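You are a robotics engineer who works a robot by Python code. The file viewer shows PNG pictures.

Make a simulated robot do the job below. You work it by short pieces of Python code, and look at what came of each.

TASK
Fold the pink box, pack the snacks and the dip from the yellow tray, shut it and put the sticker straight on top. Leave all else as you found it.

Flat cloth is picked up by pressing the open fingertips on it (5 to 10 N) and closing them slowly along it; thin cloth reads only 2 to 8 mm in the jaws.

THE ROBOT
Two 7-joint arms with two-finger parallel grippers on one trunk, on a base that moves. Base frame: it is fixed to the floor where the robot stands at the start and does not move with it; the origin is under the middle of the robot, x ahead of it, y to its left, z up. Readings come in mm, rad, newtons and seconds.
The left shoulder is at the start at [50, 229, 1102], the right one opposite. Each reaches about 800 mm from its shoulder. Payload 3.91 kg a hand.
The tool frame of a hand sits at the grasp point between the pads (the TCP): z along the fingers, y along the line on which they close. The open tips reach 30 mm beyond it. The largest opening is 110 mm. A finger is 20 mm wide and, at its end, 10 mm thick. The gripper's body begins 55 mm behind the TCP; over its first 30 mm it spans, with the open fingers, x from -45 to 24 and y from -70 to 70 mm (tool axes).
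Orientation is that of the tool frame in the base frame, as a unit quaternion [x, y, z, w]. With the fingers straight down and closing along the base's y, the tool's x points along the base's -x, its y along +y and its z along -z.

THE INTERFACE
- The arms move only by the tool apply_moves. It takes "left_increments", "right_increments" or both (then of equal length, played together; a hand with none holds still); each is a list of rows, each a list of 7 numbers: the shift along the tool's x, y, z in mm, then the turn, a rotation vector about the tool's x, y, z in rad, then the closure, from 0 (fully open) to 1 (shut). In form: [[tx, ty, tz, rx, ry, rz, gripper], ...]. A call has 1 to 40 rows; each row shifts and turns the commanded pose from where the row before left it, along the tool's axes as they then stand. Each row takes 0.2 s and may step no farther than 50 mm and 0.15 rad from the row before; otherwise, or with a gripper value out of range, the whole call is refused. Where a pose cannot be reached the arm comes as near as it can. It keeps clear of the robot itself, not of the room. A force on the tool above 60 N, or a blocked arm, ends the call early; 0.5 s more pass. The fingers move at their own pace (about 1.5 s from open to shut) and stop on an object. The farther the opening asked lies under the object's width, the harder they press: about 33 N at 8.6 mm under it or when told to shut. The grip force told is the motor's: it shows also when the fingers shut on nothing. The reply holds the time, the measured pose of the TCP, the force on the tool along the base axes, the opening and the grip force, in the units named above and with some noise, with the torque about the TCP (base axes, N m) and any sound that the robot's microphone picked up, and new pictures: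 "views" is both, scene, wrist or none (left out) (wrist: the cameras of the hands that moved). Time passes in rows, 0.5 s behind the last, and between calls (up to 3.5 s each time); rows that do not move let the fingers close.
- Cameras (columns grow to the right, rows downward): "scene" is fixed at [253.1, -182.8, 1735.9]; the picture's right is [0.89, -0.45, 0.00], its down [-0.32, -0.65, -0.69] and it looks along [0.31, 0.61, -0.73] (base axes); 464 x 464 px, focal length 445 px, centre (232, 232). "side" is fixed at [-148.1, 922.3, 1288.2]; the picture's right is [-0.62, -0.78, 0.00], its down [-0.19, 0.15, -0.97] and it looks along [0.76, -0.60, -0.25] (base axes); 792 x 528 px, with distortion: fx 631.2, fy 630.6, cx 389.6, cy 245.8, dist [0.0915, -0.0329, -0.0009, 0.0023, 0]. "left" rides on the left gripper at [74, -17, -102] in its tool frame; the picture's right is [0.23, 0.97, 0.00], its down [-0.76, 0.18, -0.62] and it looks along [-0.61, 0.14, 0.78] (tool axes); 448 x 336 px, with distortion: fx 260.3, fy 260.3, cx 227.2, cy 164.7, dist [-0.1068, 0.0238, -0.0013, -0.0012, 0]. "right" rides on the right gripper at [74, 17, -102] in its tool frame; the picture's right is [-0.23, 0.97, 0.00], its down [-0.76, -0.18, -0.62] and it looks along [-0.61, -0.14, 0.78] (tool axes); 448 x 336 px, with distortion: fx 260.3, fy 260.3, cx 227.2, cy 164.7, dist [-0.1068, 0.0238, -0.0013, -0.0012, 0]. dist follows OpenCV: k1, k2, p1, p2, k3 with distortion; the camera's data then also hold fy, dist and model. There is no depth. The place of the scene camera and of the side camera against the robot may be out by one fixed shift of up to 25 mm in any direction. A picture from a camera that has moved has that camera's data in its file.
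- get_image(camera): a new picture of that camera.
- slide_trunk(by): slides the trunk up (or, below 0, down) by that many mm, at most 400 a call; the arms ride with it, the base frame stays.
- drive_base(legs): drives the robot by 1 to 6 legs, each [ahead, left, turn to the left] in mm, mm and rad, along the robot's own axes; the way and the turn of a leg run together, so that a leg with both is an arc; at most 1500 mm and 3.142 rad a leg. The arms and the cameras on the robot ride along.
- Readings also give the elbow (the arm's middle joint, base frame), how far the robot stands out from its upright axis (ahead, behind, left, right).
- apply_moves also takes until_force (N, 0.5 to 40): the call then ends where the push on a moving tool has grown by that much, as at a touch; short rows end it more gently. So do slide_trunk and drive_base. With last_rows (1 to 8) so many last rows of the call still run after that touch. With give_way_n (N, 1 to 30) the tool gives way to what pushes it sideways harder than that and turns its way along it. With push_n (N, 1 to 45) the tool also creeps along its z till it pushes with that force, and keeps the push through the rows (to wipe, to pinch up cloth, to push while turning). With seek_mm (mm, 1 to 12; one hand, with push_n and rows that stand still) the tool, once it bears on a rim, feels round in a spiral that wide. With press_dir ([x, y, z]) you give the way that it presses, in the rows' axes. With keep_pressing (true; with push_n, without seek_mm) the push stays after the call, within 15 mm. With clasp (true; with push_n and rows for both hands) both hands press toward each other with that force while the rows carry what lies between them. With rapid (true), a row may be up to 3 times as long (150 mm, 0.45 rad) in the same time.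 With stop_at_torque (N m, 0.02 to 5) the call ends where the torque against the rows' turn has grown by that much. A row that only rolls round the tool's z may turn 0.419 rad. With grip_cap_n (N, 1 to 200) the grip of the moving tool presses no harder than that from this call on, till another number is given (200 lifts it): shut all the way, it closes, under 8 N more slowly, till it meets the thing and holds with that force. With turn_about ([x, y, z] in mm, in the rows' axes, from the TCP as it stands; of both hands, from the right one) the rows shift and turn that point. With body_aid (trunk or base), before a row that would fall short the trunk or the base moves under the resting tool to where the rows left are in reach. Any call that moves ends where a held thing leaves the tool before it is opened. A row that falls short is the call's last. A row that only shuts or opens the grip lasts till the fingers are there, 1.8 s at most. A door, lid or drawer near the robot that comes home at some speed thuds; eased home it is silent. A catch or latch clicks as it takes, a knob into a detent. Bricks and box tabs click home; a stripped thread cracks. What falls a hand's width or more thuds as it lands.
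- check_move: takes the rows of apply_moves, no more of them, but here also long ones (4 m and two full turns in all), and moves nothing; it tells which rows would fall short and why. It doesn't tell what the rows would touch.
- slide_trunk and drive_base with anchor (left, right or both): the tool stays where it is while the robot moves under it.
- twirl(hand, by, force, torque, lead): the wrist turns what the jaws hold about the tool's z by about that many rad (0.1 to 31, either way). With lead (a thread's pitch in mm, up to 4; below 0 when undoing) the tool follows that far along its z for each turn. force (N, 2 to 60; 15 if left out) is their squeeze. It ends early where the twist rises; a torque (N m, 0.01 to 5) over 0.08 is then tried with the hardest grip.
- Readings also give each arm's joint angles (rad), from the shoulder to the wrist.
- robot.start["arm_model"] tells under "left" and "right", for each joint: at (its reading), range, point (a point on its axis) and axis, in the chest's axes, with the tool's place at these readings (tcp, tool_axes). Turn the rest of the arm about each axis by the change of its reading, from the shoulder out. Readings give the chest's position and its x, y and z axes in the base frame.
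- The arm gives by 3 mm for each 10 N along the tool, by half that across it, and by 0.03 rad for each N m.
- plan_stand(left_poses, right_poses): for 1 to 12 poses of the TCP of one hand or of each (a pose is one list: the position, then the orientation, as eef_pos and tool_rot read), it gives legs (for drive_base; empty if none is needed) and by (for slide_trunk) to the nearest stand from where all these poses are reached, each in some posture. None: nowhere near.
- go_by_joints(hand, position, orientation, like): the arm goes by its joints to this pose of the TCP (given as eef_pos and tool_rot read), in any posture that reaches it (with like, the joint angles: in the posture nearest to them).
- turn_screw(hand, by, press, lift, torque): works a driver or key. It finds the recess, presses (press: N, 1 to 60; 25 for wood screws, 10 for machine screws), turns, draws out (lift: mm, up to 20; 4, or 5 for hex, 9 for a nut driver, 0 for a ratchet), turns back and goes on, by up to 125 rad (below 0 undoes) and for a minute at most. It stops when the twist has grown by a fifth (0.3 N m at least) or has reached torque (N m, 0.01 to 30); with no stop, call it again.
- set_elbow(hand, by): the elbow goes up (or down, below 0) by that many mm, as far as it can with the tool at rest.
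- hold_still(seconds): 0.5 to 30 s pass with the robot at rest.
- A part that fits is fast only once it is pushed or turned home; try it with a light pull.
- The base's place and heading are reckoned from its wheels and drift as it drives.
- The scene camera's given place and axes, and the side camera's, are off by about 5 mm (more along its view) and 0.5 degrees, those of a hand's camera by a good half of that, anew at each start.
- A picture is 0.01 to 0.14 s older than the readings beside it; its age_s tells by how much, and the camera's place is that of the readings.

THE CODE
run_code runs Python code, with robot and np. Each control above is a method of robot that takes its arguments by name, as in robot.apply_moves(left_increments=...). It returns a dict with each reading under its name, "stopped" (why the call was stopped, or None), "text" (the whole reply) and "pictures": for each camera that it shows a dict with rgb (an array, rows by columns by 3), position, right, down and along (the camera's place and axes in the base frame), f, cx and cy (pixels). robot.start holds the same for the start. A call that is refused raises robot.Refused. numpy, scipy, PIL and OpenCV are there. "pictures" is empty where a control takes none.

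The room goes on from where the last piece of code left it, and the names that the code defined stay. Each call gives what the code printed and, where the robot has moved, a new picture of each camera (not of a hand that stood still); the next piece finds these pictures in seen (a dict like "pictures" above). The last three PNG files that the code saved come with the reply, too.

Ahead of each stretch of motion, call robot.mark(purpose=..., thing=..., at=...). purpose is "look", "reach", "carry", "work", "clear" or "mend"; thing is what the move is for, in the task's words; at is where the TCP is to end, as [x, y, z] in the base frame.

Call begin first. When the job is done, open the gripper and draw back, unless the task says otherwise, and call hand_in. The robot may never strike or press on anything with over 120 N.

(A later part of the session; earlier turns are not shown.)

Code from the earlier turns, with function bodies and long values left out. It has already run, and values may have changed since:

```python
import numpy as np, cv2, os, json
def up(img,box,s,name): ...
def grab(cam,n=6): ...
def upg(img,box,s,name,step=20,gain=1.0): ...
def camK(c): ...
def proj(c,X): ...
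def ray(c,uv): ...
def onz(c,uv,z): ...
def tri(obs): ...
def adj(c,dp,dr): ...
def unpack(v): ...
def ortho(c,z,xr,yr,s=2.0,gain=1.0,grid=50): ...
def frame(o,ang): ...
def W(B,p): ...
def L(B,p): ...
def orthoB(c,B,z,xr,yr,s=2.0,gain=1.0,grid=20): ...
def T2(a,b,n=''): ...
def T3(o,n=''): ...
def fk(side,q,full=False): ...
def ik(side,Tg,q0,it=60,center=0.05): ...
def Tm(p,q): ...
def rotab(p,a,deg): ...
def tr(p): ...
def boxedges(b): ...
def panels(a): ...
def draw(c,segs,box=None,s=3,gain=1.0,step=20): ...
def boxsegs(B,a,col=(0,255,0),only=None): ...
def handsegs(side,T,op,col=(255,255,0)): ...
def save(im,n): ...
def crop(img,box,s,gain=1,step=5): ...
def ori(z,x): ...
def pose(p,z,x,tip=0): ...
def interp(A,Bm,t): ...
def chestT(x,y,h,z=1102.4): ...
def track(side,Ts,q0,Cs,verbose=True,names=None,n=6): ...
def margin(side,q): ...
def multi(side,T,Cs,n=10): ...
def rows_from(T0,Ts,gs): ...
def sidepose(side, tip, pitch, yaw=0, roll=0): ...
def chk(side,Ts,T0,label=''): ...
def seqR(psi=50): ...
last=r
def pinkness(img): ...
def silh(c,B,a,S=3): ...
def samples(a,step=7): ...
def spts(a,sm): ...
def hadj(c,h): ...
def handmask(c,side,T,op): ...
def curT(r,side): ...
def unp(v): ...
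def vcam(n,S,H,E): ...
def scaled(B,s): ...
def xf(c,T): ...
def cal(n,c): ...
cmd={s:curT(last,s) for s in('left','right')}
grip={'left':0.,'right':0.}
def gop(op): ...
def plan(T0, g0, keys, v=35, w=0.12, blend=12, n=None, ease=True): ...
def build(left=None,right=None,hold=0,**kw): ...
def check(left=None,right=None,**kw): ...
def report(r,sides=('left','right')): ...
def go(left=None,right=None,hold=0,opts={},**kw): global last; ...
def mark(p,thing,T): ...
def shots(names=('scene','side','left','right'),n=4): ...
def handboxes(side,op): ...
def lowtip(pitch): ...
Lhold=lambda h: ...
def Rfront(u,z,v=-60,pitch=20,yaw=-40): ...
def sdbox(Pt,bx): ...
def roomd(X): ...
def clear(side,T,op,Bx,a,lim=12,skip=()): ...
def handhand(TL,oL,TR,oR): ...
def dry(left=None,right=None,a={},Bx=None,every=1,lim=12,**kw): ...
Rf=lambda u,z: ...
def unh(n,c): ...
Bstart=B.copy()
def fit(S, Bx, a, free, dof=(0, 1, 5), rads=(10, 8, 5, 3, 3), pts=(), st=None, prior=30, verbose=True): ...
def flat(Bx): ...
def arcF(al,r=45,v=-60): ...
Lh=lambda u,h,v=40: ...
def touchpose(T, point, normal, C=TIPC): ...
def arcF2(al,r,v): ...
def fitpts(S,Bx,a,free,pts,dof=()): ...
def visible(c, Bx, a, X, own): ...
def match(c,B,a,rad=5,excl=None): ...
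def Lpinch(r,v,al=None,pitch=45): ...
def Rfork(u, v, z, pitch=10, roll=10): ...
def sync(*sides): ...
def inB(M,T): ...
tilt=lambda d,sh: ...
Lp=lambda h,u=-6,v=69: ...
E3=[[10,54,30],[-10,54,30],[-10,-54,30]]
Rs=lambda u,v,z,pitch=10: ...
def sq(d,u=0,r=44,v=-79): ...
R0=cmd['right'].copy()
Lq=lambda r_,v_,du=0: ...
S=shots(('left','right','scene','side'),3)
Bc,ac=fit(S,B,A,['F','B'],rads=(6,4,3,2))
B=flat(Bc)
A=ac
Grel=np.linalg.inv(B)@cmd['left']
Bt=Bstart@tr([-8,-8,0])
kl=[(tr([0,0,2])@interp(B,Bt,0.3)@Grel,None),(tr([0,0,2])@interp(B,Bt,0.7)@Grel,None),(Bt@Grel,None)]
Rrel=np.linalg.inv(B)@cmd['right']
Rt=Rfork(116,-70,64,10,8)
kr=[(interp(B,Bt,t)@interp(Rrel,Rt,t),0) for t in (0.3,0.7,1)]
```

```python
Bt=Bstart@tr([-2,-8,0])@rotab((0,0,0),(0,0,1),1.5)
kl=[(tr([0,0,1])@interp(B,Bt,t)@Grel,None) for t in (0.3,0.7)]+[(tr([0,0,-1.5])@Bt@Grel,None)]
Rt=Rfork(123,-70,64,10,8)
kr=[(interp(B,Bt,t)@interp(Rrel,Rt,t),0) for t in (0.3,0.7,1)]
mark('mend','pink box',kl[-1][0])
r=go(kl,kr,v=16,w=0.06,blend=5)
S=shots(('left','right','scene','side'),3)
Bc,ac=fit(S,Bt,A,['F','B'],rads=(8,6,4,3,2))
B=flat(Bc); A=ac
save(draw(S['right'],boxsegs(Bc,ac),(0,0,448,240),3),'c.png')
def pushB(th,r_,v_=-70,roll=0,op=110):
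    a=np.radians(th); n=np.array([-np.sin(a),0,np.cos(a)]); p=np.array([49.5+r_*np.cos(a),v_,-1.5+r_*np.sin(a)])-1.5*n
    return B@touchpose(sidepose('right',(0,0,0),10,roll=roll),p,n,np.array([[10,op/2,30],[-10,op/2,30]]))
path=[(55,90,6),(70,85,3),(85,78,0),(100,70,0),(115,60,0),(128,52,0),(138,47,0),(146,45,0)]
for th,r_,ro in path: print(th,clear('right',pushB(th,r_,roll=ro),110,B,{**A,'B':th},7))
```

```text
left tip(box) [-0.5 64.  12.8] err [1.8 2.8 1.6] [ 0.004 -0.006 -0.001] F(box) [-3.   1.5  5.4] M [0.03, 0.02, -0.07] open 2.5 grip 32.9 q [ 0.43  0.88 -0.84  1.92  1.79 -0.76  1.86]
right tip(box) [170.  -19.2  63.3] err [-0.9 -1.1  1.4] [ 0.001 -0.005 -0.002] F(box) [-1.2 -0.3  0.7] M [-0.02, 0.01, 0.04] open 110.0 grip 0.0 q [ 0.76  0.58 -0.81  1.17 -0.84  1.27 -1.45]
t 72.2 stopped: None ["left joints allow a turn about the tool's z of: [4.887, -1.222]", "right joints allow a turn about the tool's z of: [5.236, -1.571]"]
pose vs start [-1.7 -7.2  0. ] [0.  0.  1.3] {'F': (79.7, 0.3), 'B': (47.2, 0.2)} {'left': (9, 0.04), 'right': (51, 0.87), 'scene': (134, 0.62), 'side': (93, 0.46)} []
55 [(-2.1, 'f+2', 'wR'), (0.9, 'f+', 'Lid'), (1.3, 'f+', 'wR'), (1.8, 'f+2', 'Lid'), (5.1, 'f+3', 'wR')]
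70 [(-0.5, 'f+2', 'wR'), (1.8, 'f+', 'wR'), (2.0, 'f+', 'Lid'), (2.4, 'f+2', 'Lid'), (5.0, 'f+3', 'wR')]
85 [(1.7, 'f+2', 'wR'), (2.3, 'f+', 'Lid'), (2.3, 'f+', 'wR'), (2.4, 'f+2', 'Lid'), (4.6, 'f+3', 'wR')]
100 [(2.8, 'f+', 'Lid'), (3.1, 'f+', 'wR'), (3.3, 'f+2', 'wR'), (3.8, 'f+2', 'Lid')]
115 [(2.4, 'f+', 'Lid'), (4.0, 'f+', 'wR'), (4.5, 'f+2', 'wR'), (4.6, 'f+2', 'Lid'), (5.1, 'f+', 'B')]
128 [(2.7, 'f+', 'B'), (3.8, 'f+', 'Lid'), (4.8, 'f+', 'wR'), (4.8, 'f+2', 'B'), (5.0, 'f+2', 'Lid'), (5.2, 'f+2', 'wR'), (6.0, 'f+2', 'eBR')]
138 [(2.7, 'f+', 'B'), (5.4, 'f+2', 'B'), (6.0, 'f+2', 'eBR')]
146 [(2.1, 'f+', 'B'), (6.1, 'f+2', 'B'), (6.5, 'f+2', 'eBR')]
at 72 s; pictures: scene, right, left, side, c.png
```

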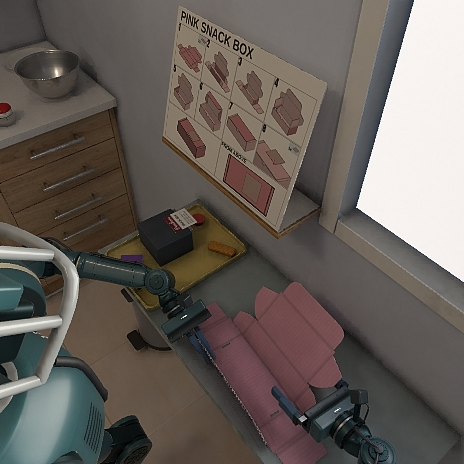

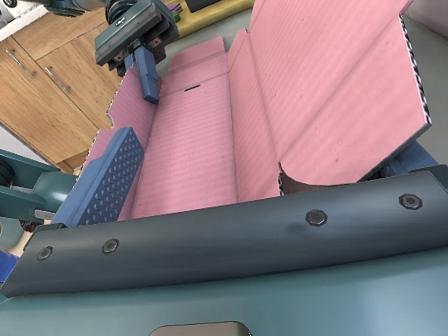

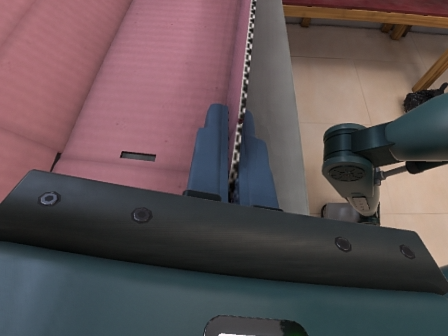

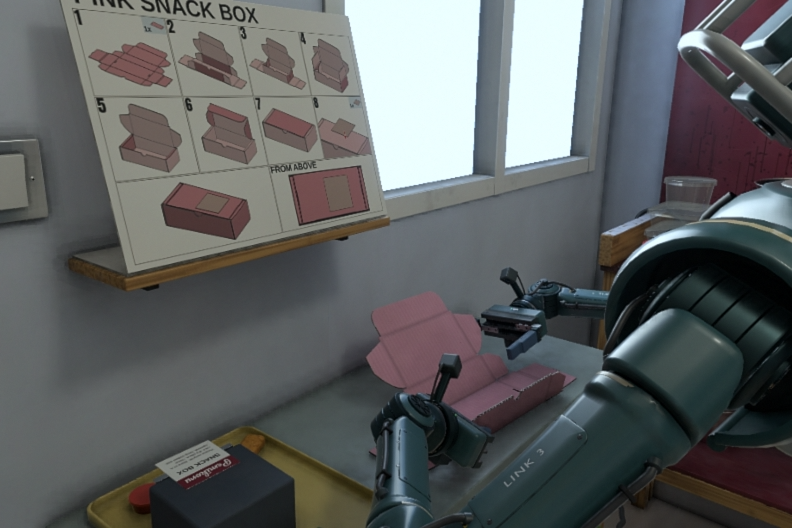

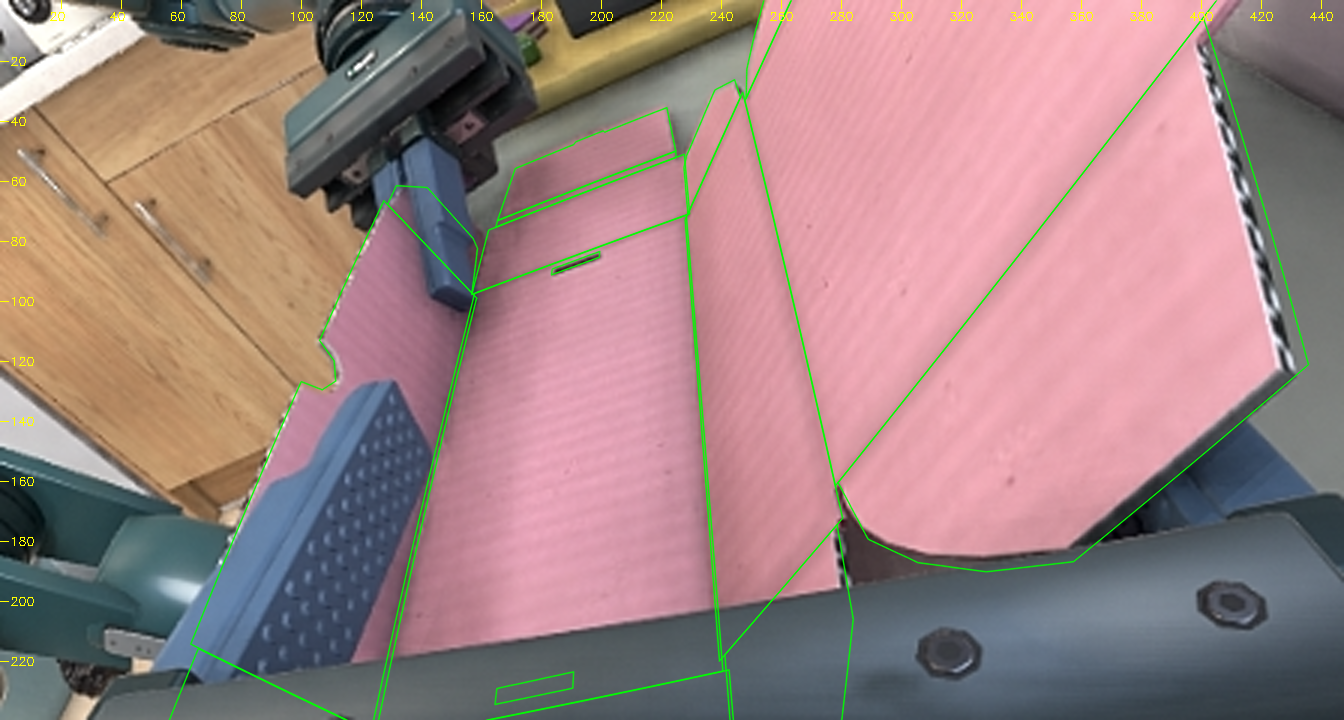

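```python
sync('right')
kr=[(pushB(th,r_,roll=ro),0) for th,r_,ro in path[:6]]
mark('work','pink box back wall',kr[-1][0])
r=go(None,kr,v=13,blend=3,hold=2); report(r,['left'])
S=shots(('left','right','scene','side'),3)
Bc,ac=fit(S,B,{**A,'B':121,'Lid':2},['F','B','Lid'],dof=(0,1,5),rads=(10,8,6,4,3,2))
save(draw(S['right'],boxsegs(Bc,ac),(0,0,448,240),3),'c.png')
save(draw(S['side'],boxsegs(Bc,ac),(360,270,600,490),5,1.6),'a.png')
```

```text
right tip(box) [-37.4 -68.9  52.7] err [-0.9 -0.8  2.3] [ 0.008 -0.01   0.007] F(box) [-0.7  0.3  6.4] M [0.21, -0.34, -0.02] open 110.0 grip 0.2 q [ 0.44  0.81 -0.73  1.66 -0.85  1.05 -1.56]
t 75.1 stopped: None ["right joints allow a turn about the tool's z of: [5.585, -1.571]"]
left tip(box) [-51.1  76.2  12.8] err [1.6 2.8 1.6] [ 0.003 -0.009 -0.007] F(box) [-1.   1.6  4.1] M [-0.03, -0.01, -0.31] open 2.5 grip 33.1 q [ 0.43  0.88 -0.84  1.92  1.8  -0.76  1.84]
t 75.1 stopped: None ["right joints allow a turn about the tool's z of: [5.585, -1.571]"]
pose vs start [-2.8 -6.5  0. ] [0.  0.  0.5] {'F': (78.7, 0.3), 'B': (123.1, 0.3), 'Lid': (0.2, 0.5)} {'left': (17, 0.33), 'right': (49, 0.88), 'scene': (95, 0.44), 'side': (17, 0.19)} []
at 75 s; pictures: scene, right, side, c.png, a.png
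```

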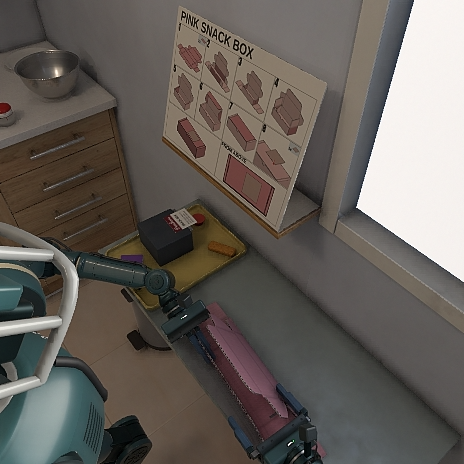

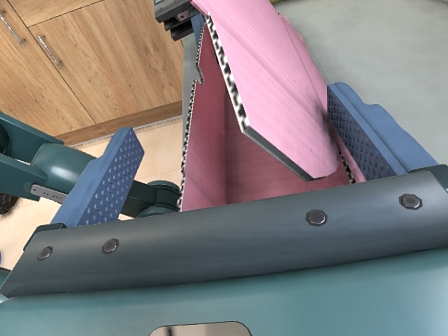

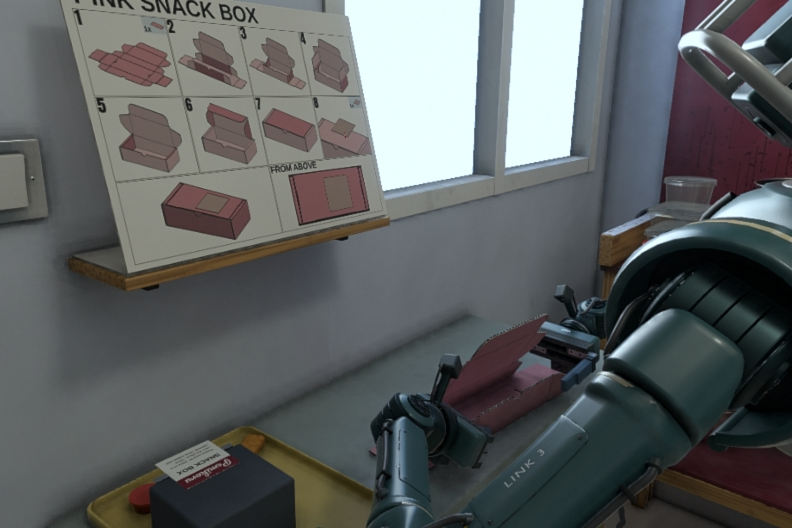

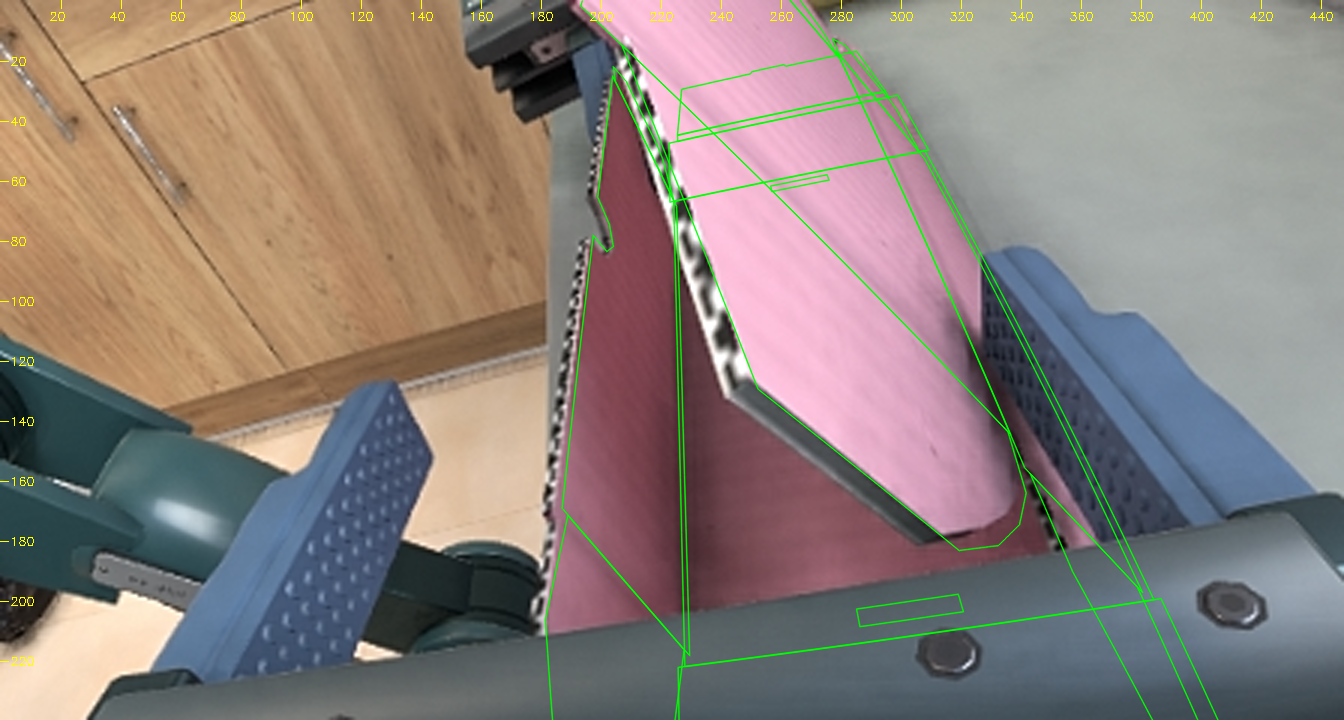

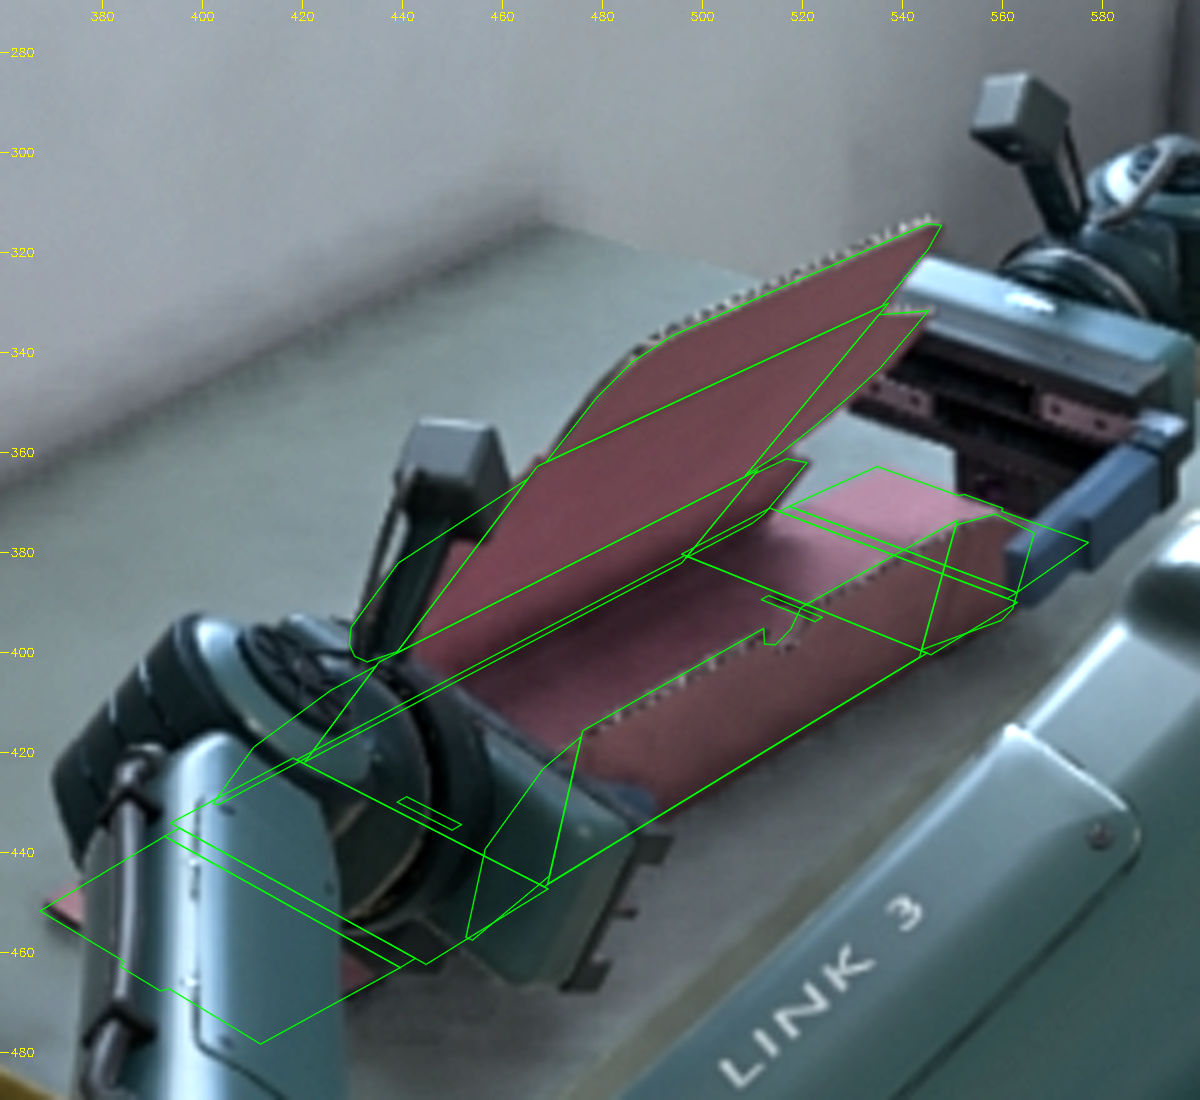

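```python
B=flat(Bc); A=ac
kr=[(pushB(138,48),0),(pushB(146,46),0),(pushB(152,45),0)]
print(clear('right',kr[-1][0],110,B,{**A,'B':145},10))
mark('work','pink box back wall',kr[-1][0])
r=go(None,kr,v=7,blend=2,hold=3); report(r,['left'])
S=shots(('left','right','scene','side'),3)
Bc,ac=fit(S,B,{**A,'B':144,'Lid':0},['B','Lid'],dof=(0,1,5),rads=(8,6,4,3,2))
save(draw(S['right'],boxsegs(Bc,ac),(0,0,448,240),3),'c.png')
```

```text
[(-1.6, 'f+', 'B'), (1.1, 'f+2', 'eBR'), (1.3, 'f+2', 'B'), (3.9, 'motor', 'iR'), (6.4, 'f+', 'eBR'), (6.6, 'f+', 'Lid'), (6.6, 'f+2', 'Lid')]
right tip(box) [-42.6 -68.4  38.8] err [ 2.  -0.   7.4] [ 0.022 -0.022  0.005] F(box) [ 2.5 -1.  12.2] M [0.39, -0.66, -0.13] open 110.0 grip 0.0 q [ 0.4   0.81 -0.74  1.66 -0.82  1.02 -1.63]
t 77.0 stopped: None ["right joints allow a turn about the tool's z of: [5.585, -1.571]"]
left tip(box) [-51.1  74.7  12.8] err [1.5 2.7 1.6] [ 0.003 -0.009 -0.007] F(box) [-1.   1.3  4.4] M [-0.03, -0.01, -0.27] open 2.5 grip 33.0 q [ 0.43  0.87 -0.84  1.92  1.8  -0.76  1.84]
t 77.0 stopped: None ["right joints allow a turn about the tool's z of: [5.585, -1.571]"]
pose vs start [-3.7 -6.7  0. ] [0.  0.  0.1] {'B': (137.8, 0.3), 'Lid': (5.1, 0.4)} {'left': (25, 0.62), 'right': (41, 0.56), 'scene': (85, 0.48), 'side': (38, 0.07)} []
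at 78 s; pictures: scene, right, side, c.png
```

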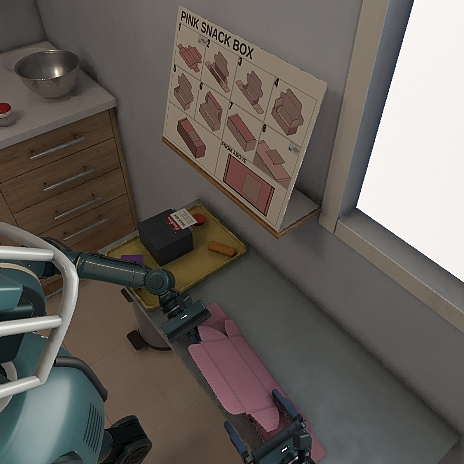

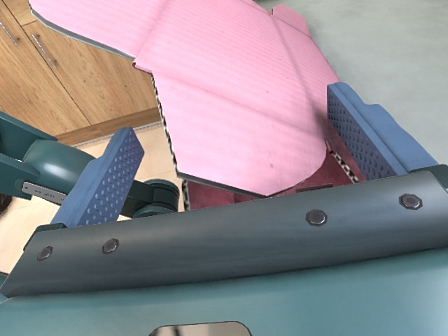

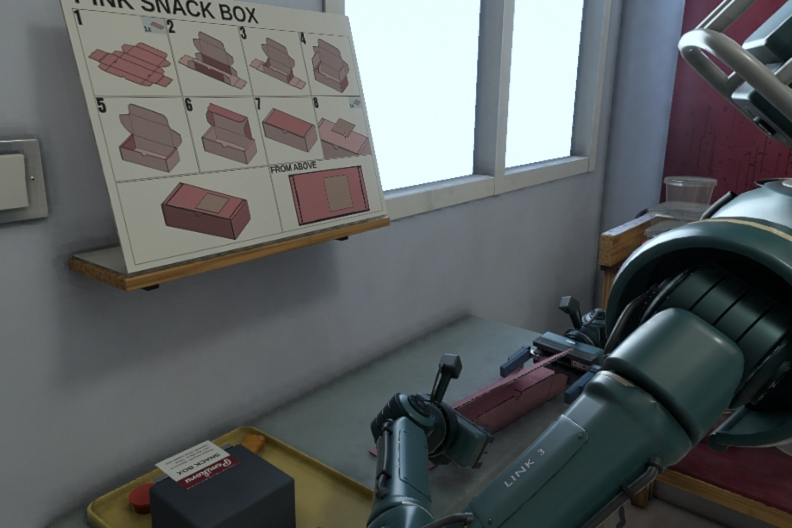

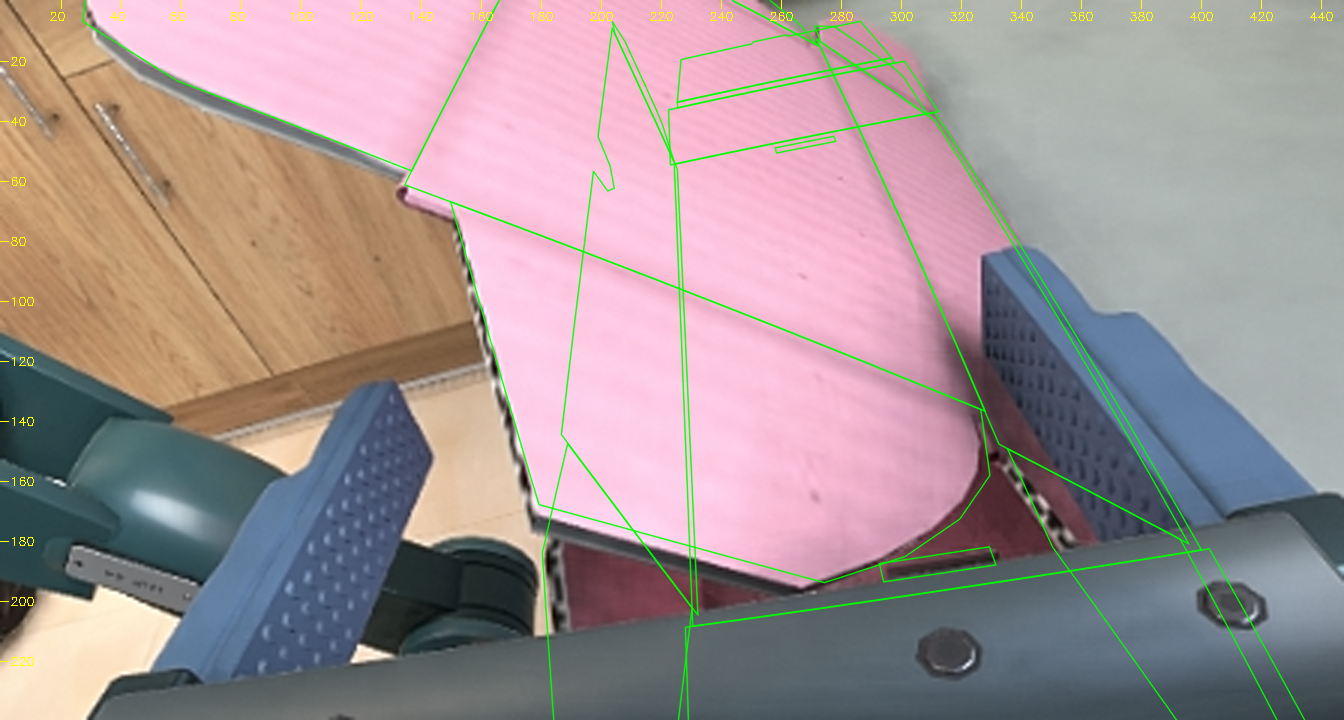

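```python
B=flat(Bc); A=ac; A['Lid']=0
def ears(side,th,r=30,pitch=22,z=18,du=0):
    a=np.radians(th); s=-1 if side=='right' else 1
    u=51.5-r*np.sin(a)+1.5*np.cos(a); v_=100+r*np.cos(a)+1.5*np.sin(a)
    h=u-9*np.clip((th-70)/35,0,1)
    return (B@sidepose(side,(du,s*(v_+10*np.sin(np.radians(pitch))),z),pitch),gop(2*h))
kr=[(pushB(132,46),0),(pushB(112,44,-74),0),(B@sidepose('right',(-10,-92,42),15),0),(B@sidepose('right',(-3,-122,24),20),0),(ears('right',0)[0],0)]
for T,_ in kr[2:]: print(clear('right',T,110,B,{**A,'B':88},6))
for th in (30,60,90,120,140,160):
    T,g=ears('right',th); print(th,round(110*(1-g)),clear('right',T,110*(1-g),B,{**A,'B':80,'eFR':th,'eBR':th},5))
mark('reach','pink box right ears',kr[-1][0])
r=go(None,kr,v=14,blend=4,hold=2); report(r,['left'])
S=shots(('left','right','scene','side'),3)
Bc,ac=fit(S,B,{**A,'B':80,'eFR':8,'eBR':5},['F','B','Lid'],rads=(10,8,6,4,3,2))
save(draw(S['right'],boxsegs(Bc,ac),(0,0,448,240),3),'c.png')
```

```text
[(-5.3, 'f+2', 'eBR'), (-5.0, 'f+', 'B'), (-5.0, 'f+', 'eBR'), (1.6, 'f+', 'Lid'), (2.5, 'f+', 'wR'), (3.0, 'f-2', 'eFR'), (3.9, 'f+2', 'wR')]
[(-3.1, 'f-', 'eFR'), (-1.4, 'f-2', 'eFR'), (2.1, 'f+', 'eBR'), (2.1, 'f+2', 'eBR')]
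[(-4.9, 'f-', 'eFR'), (5.3, 'f+', 'eBR')]
30 76 [(1.7, 'f-', 'eFR'), (1.8, 'f+', 'eBR')]
60 53 [(2.0, 'f-', 'eFR'), (2.1, 'f+', 'eBR')]
90 33 [(2.5, 'f+', 'eBR'), (2.5, 'f-', 'eFR')]
120 32 [(3.5, 'f+', 'eBR'), (3.8, 'f-', 'eFR')]
140 44 [(4.0, 'f+', 'eBR'), (4.3, 'f-', 'eFR')]
160 62 [(3.9, 'f+', 'eBR'), (4.2, 'f-', 'eFR')]
right tip(box) [  -0.3 -134.    16.7] err [-0.1 -0.3 -1.3] [-0.     0.005  0.006] F(box) [ 1.  -0.1 -0.2] M [0.02, 0.0, 0.0] open 110.0 grip 0.0 q [ 0.56  0.87 -0.79  1.5  -0.94  1.15 -1.53]
t 80.7 stopped: None ["right joints allow a turn about the tool's z of: [5.411, -1.571]"]
left tip(box) [-50.5  74.4  14. ] err [1.6 2.6 2.8] [ 0.002 -0.006 -0.003] F(box) [-1.4 -0.8  4.9] M [0.05, -0.01, -0.1] open 2.5 grip 33.0 q [ 0.43  0.88 -0.84  1.92  1.79 -0.76  1.85]
t 80.7 stopped: None ["right joints allow a turn about the tool's z of: [5.411, -1.571]"]
pose vs start [ 2.1 -7.4  0. ] [0.  0.  1.1] {'F': (75.5, 0.3), 'B': (88.0, 0.4), 'Lid': (-4.8, 0.5)} {'left': (9, 0.24), 'right': (14, 0.31), 'scene': (159, 0.25), 'side': (76, 0.47)} []
at 81 s; pictures: scene, right, side, c.png
```

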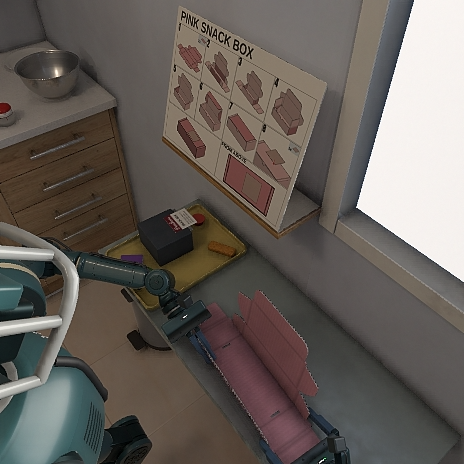

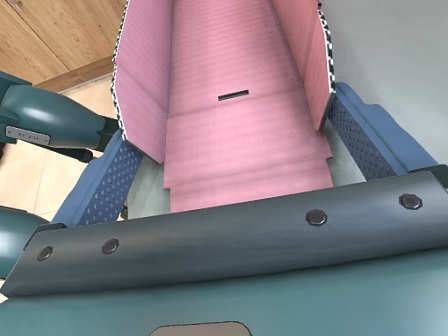

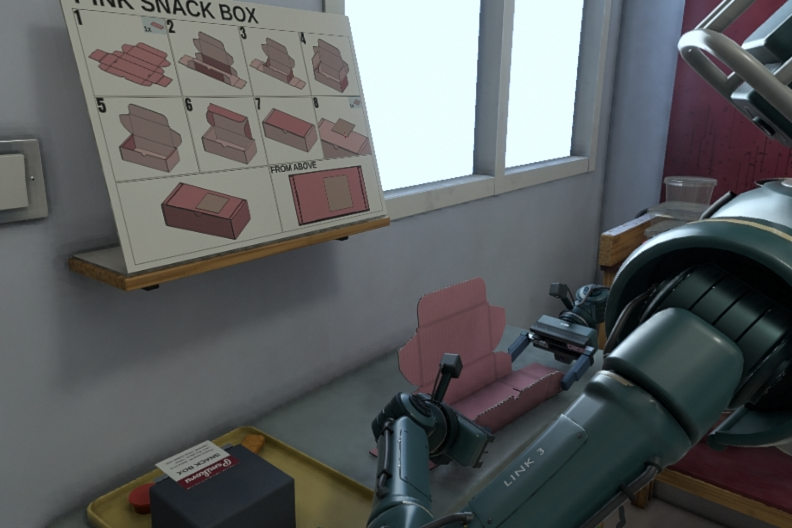

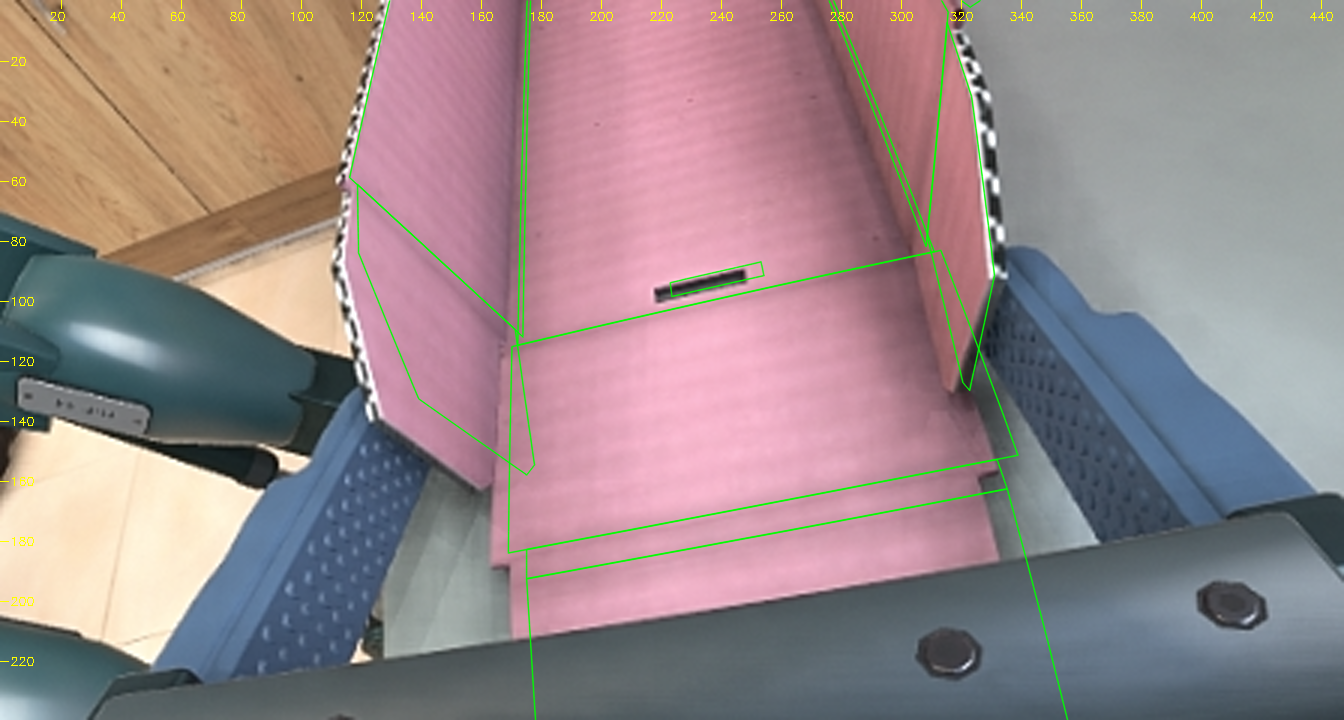

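```python
S=shots()
A['B']=85
save(draw(S['right'],boxsegs(B,A),None,2),'a')
save(draw(S['left'],boxsegs(B,A),None,2),'b')
save(draw(S['scene'],boxsegs(B,A),(150,120,400,370),4),'c')
report(last,['left','right'])
```

```text
Traceback (most recent call last):
  File "code59", line 3, in <module>
    save(draw(S['right'],boxsegs(B,A),None,2),'a')
    ~~~~^^^^^^^^^^^^^^^^^^^^^^^^^^^^^^^^^^^^^^^^^^
  File "code8", line 72, in save
    def save(im,n): Image.fromarray(im).save(n)
                    ~~~~~~~~~~~~~~~~~~~~~~~~^^^
ValueError: unknown file extension:
at 81 s; pictures: none, as the robot has not moved
```

```python
save(draw(S['right'],boxsegs(B,A),None,2),'a.png')
save(draw(S['left'],boxsegs(B,A),None,2),'b.png')
save(draw(S['scene'],boxsegs(B,A),(150,120,400,370),4),'c.png')
report(last,['left','right'])
```

```text
left tip(box) [-50.5  74.4  14. ] err [1.6 2.6 2.8] [ 0.002 -0.006 -0.003] F(box) [-1.4 -0.8  4.9] M [0.05, -0.01, -0.1] open 2.5 grip 33.0 q [ 0.43  0.88 -0.84  1.92  1.79 -0.76  1.85]
right tip(box) [  -0.3 -134.    16.7] err [-0.1 -0.3 -1.3] [-0.     0.005  0.006] F(box) [ 1.  -0.1 -0.2] M [0.02, 0.0, 0.0] open 110.0 grip 0.0 q [ 0.56  0.87 -0.79  1.5  -0.94  1.15 -1.53]
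t 80.7 stopped: None ["right joints allow a turn about the tool's z of: [5.411, -1.571]"]
at 81 s; pictures: a.png, b.png, c.png
```

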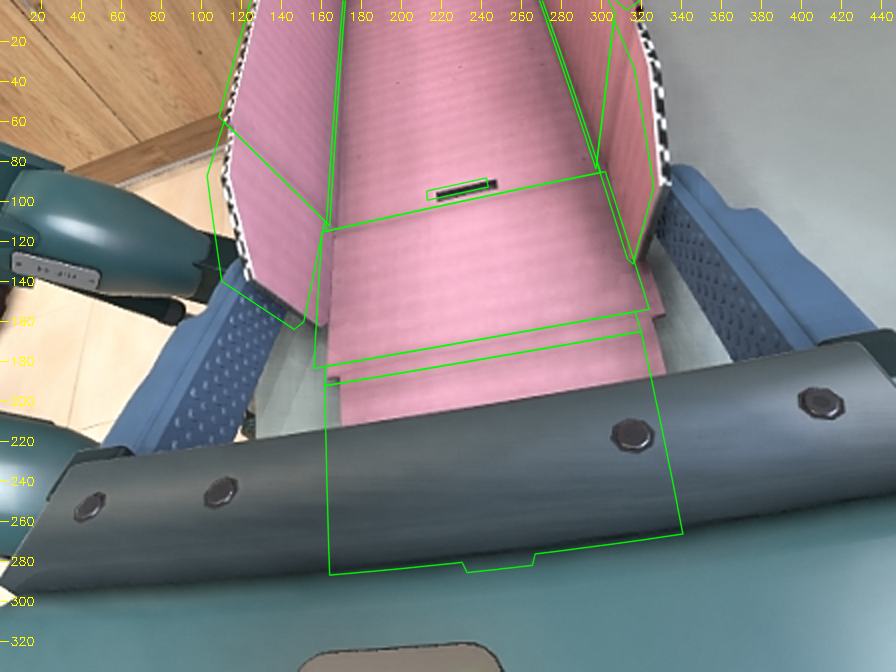

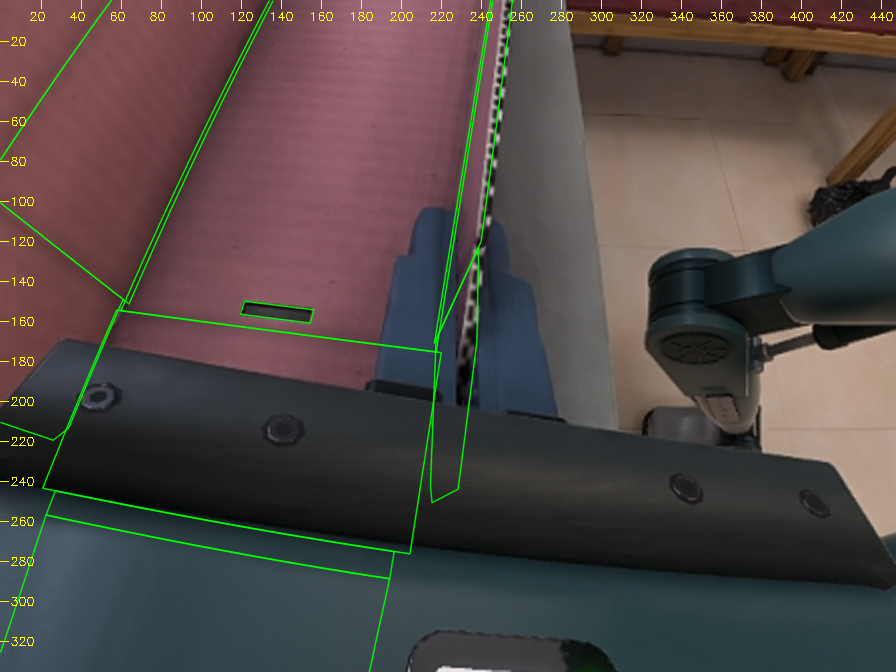

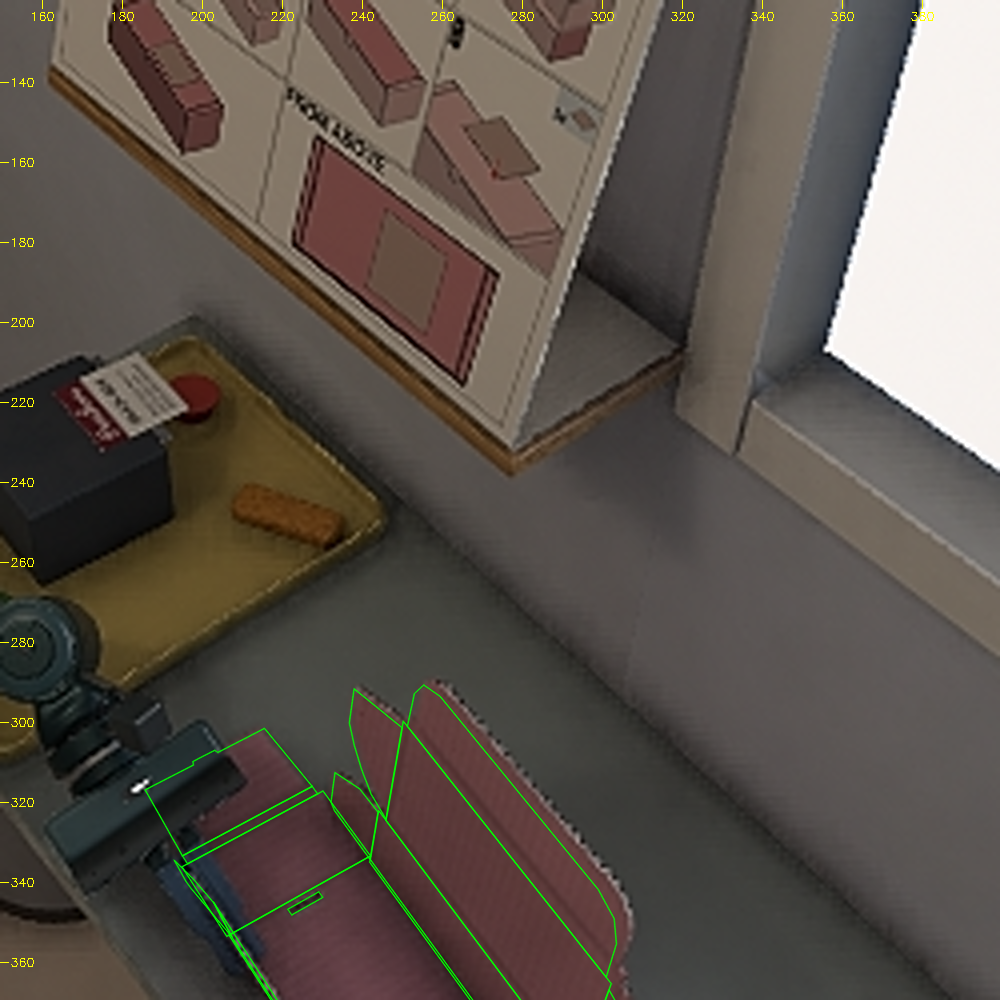

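```python
pts=[('right','slotR',0,(217.5,96)),('right','slotR',1,(247.5,89.5)),('right','slotR',2,(248.3,93.6)),('right','slotR',3,(217.6,100.3)),
('left','slotL',0,(156.3,153.8)),('left','slotL',1,(121.2,149.8)),('left','slotL',2,(119.5,156.8)),('left','slotL',3,(155,161))]
Bc,ac=fitpts(S,B,A,[],pts,dof=(0,1,5))
Bd,ad=fit(S,Bc,dict(A,F=82,eFR=0,B=83),['F','B','eFR','eBR','Lid','eFL'],dof=(),rads=(6,4,3))
save(draw(S['right'],boxsegs(Bd,ad),(80,0,360,220),4),'a.png')
save(draw(S['side'],boxsegs(Bd,ad)+handsegs('right',curT(last,'right'),110),(300,150,620,420),3),'b.png')
save(draw(S['scene'],boxsegs(Bd,ad),(150,260,400,464),4),'c.png')
```

```text
pose vs start [-2.  -7.3  0. ] [0. 0. 1.] {} {} [[-0.4, -1.1], [-0.3, -1.5], [-0.2, -1.0], [-0.0, -0.8], [0.1, -0.6], [0.5, -0.4], [0.1, -0.9], [-0.4, -1.1]]
pose vs start [-2.  -7.3  0. ] [0. 0. 1.] {'F': (80.0, 0.1), 'B': (83.2, 0.4), 'eFR': (-0.1, 0.5), 'eBR': (4.7, 0.7), 'Lid': (0.2, 0.6), 'eFL': (-6.5, 30.0)} {'scene': (132, 0.5), 'side': (77, 0.25), 'left': (9, 0.18), 'right': (21, 0.43)} []
at 81 s; pictures: a.png, b.png, c.png
```

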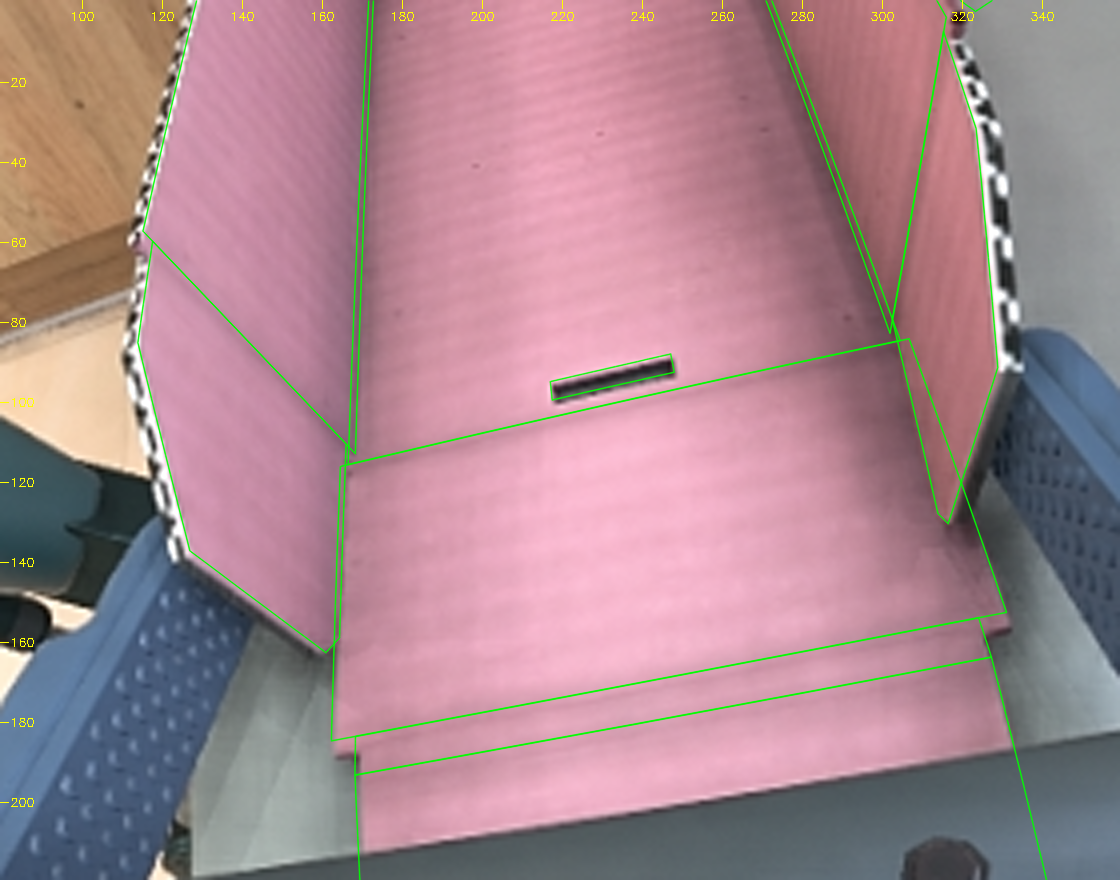

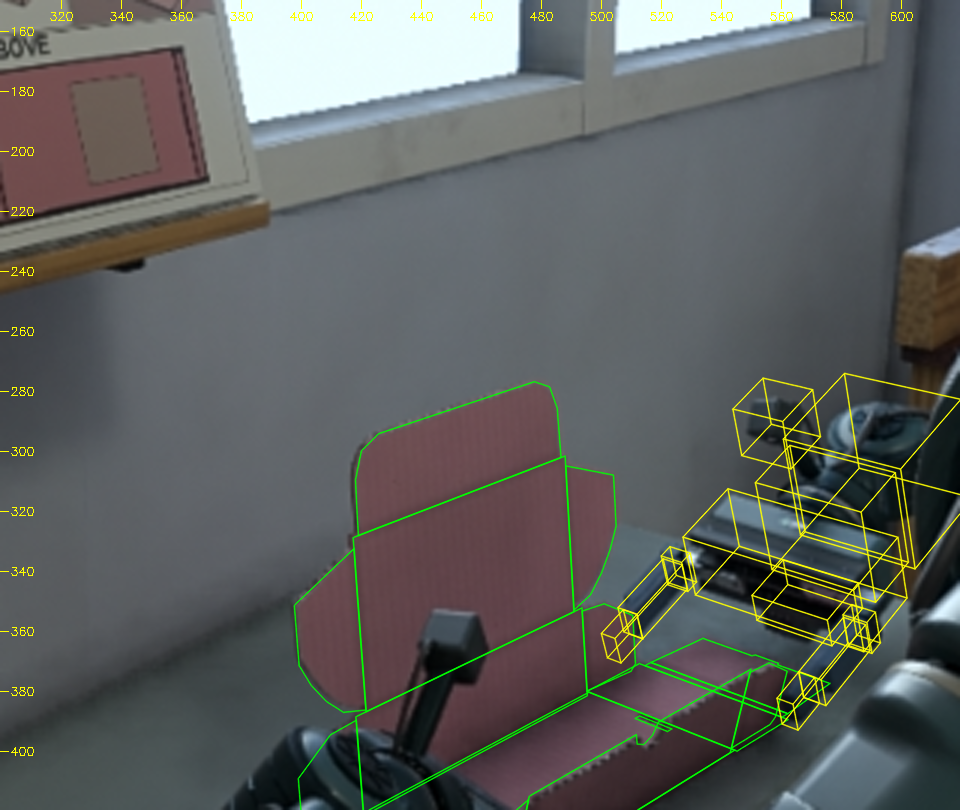

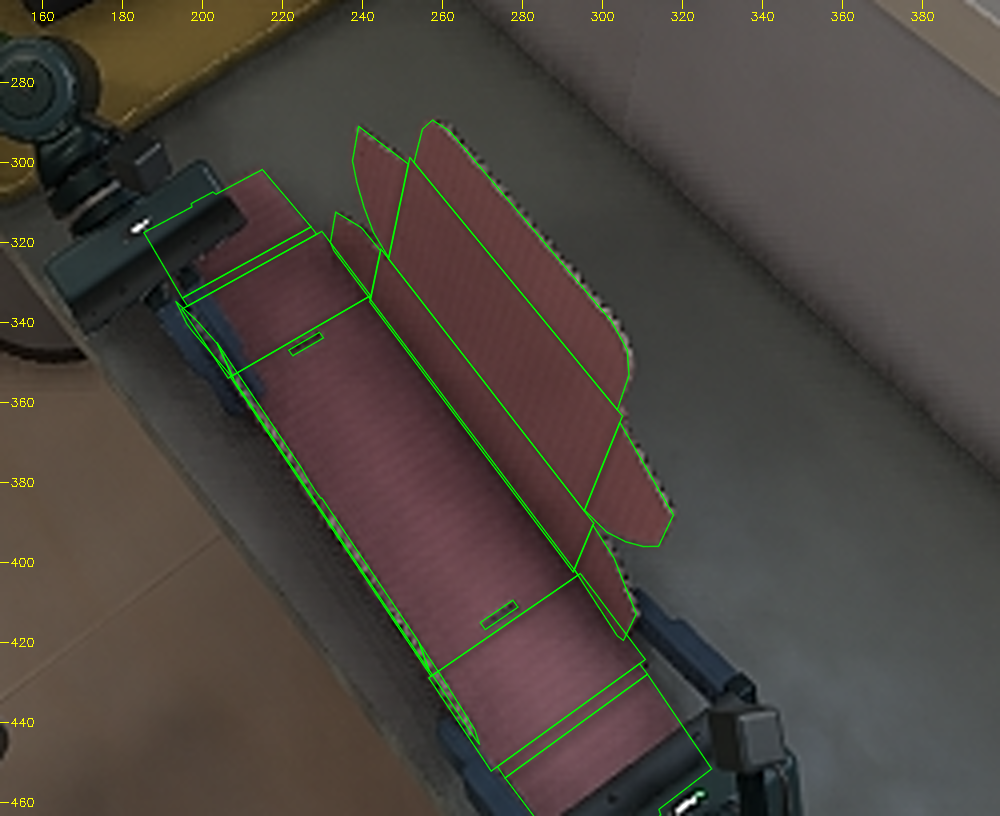

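```python
B=Bd; A.update(ad); A['eFL']=-6.5
ks=[ears('right',th) for th in (30,60,90,120,140,160)]
for th,(T,g) in zip((30,60,90,120,140,160),ks):
    print(th,L(B,W(T,[0,0,30])).round(1),round(110*(1-g),1),clear('right',T,110*(1-g),B,dict(A,eFR=th,eBR=th),5))
print(check(None,ks))
```

```text
30 [  -0.  -130.5   18. ] 75.6 [(1.8, 'f-', 'eFR'), (1.9, 'f+', 'eBR')]
60 [  -0. -120.   18.] 52.5 [(2.1, 'f-', 'eFR'), (2.7, 'f+', 'eBR')]
90 [  -0.  -105.2   18. ] 32.7 [(2.5, 'f-', 'eFR'), (2.8, 'f+', 'eBR')]
120 [ -0. -90.  18.] 31.5 [(3.2, 'f+', 'eBR'), (3.4, 'f-', 'eFR')]
140 [ -0.  -81.7  18. ] 44.1 [(3.3, 'f+', 'eBR'), (3.9, 'f-', 'eFR')]
160 [ -0.  -76.1  18. ] 61.7 [(2.9, 'f+', 'eBR'), (3.9, 'f-', 'eFR')]
8 rows: every row is in reach
None
at 81 s; pictures: scene, side
```

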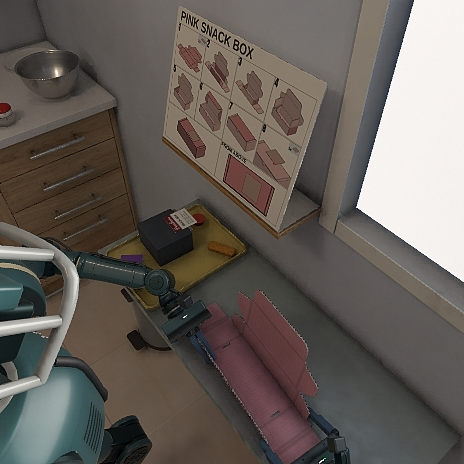

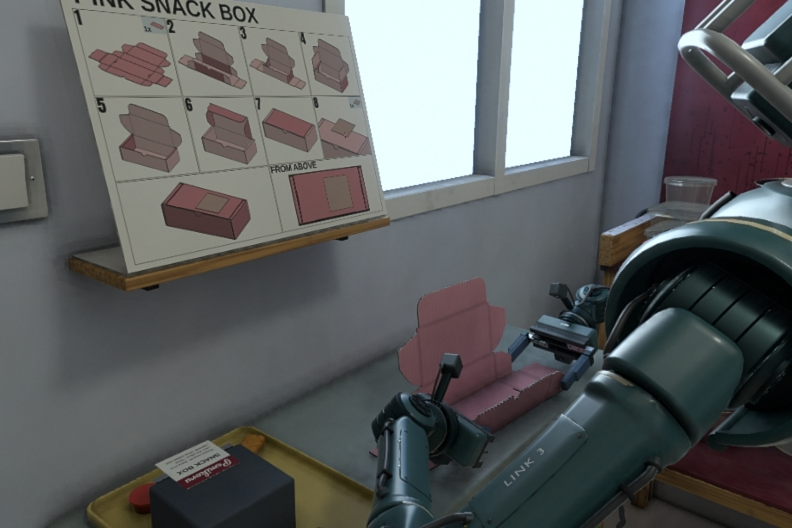

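```python
mark('work','right ears of the pink box',ks[-1][0])
go(None,ks,v=19,blend=4,hold=2)
S=shots()
Bd,ad=fit(S,B,dict(A,eFR=155,eBR=155,B=75),['F','B','eFR','eBR'],dof=(0,1,5),rads=(10,6,4,3))
save(draw(S['right'],boxsegs(Bd,ad),None,2),'a.png')
save(draw(S['scene'],boxsegs(Bd,ad),(150,260,400,464),4),'c.png')
```

```text
right tip(box) [  1.6 -77.2  18.3] err [ 2.  -0.8  0.5] [-0.007  0.003  0.01 ] F(box) [ 0.4 -3.  -0.4] M [-0.06, 0.02, -0.01] open 61.5 grip 0.0 q [ 0.61  0.78 -0.85  1.54 -1.03  1.07 -1.43]
t 82.8 stopped: None ["right joints allow a turn about the tool's z of: [5.411, -1.571]"]
pose vs start [ 2.5 -4.   0. ] [0.  0.  1.8] {'F': (77.2, 0.4), 'B': (72.6, 0.2), 'eFR': (168.4, 2.0), 'eBR': (141.4, 1.1)} {'scene': (123, 0.44), 'side': (77, 0.49), 'left': (9, 0.3), 'right': (37, 0.35)} []
at 83 s; pictures: scene, right, side, a.png, c.png
```

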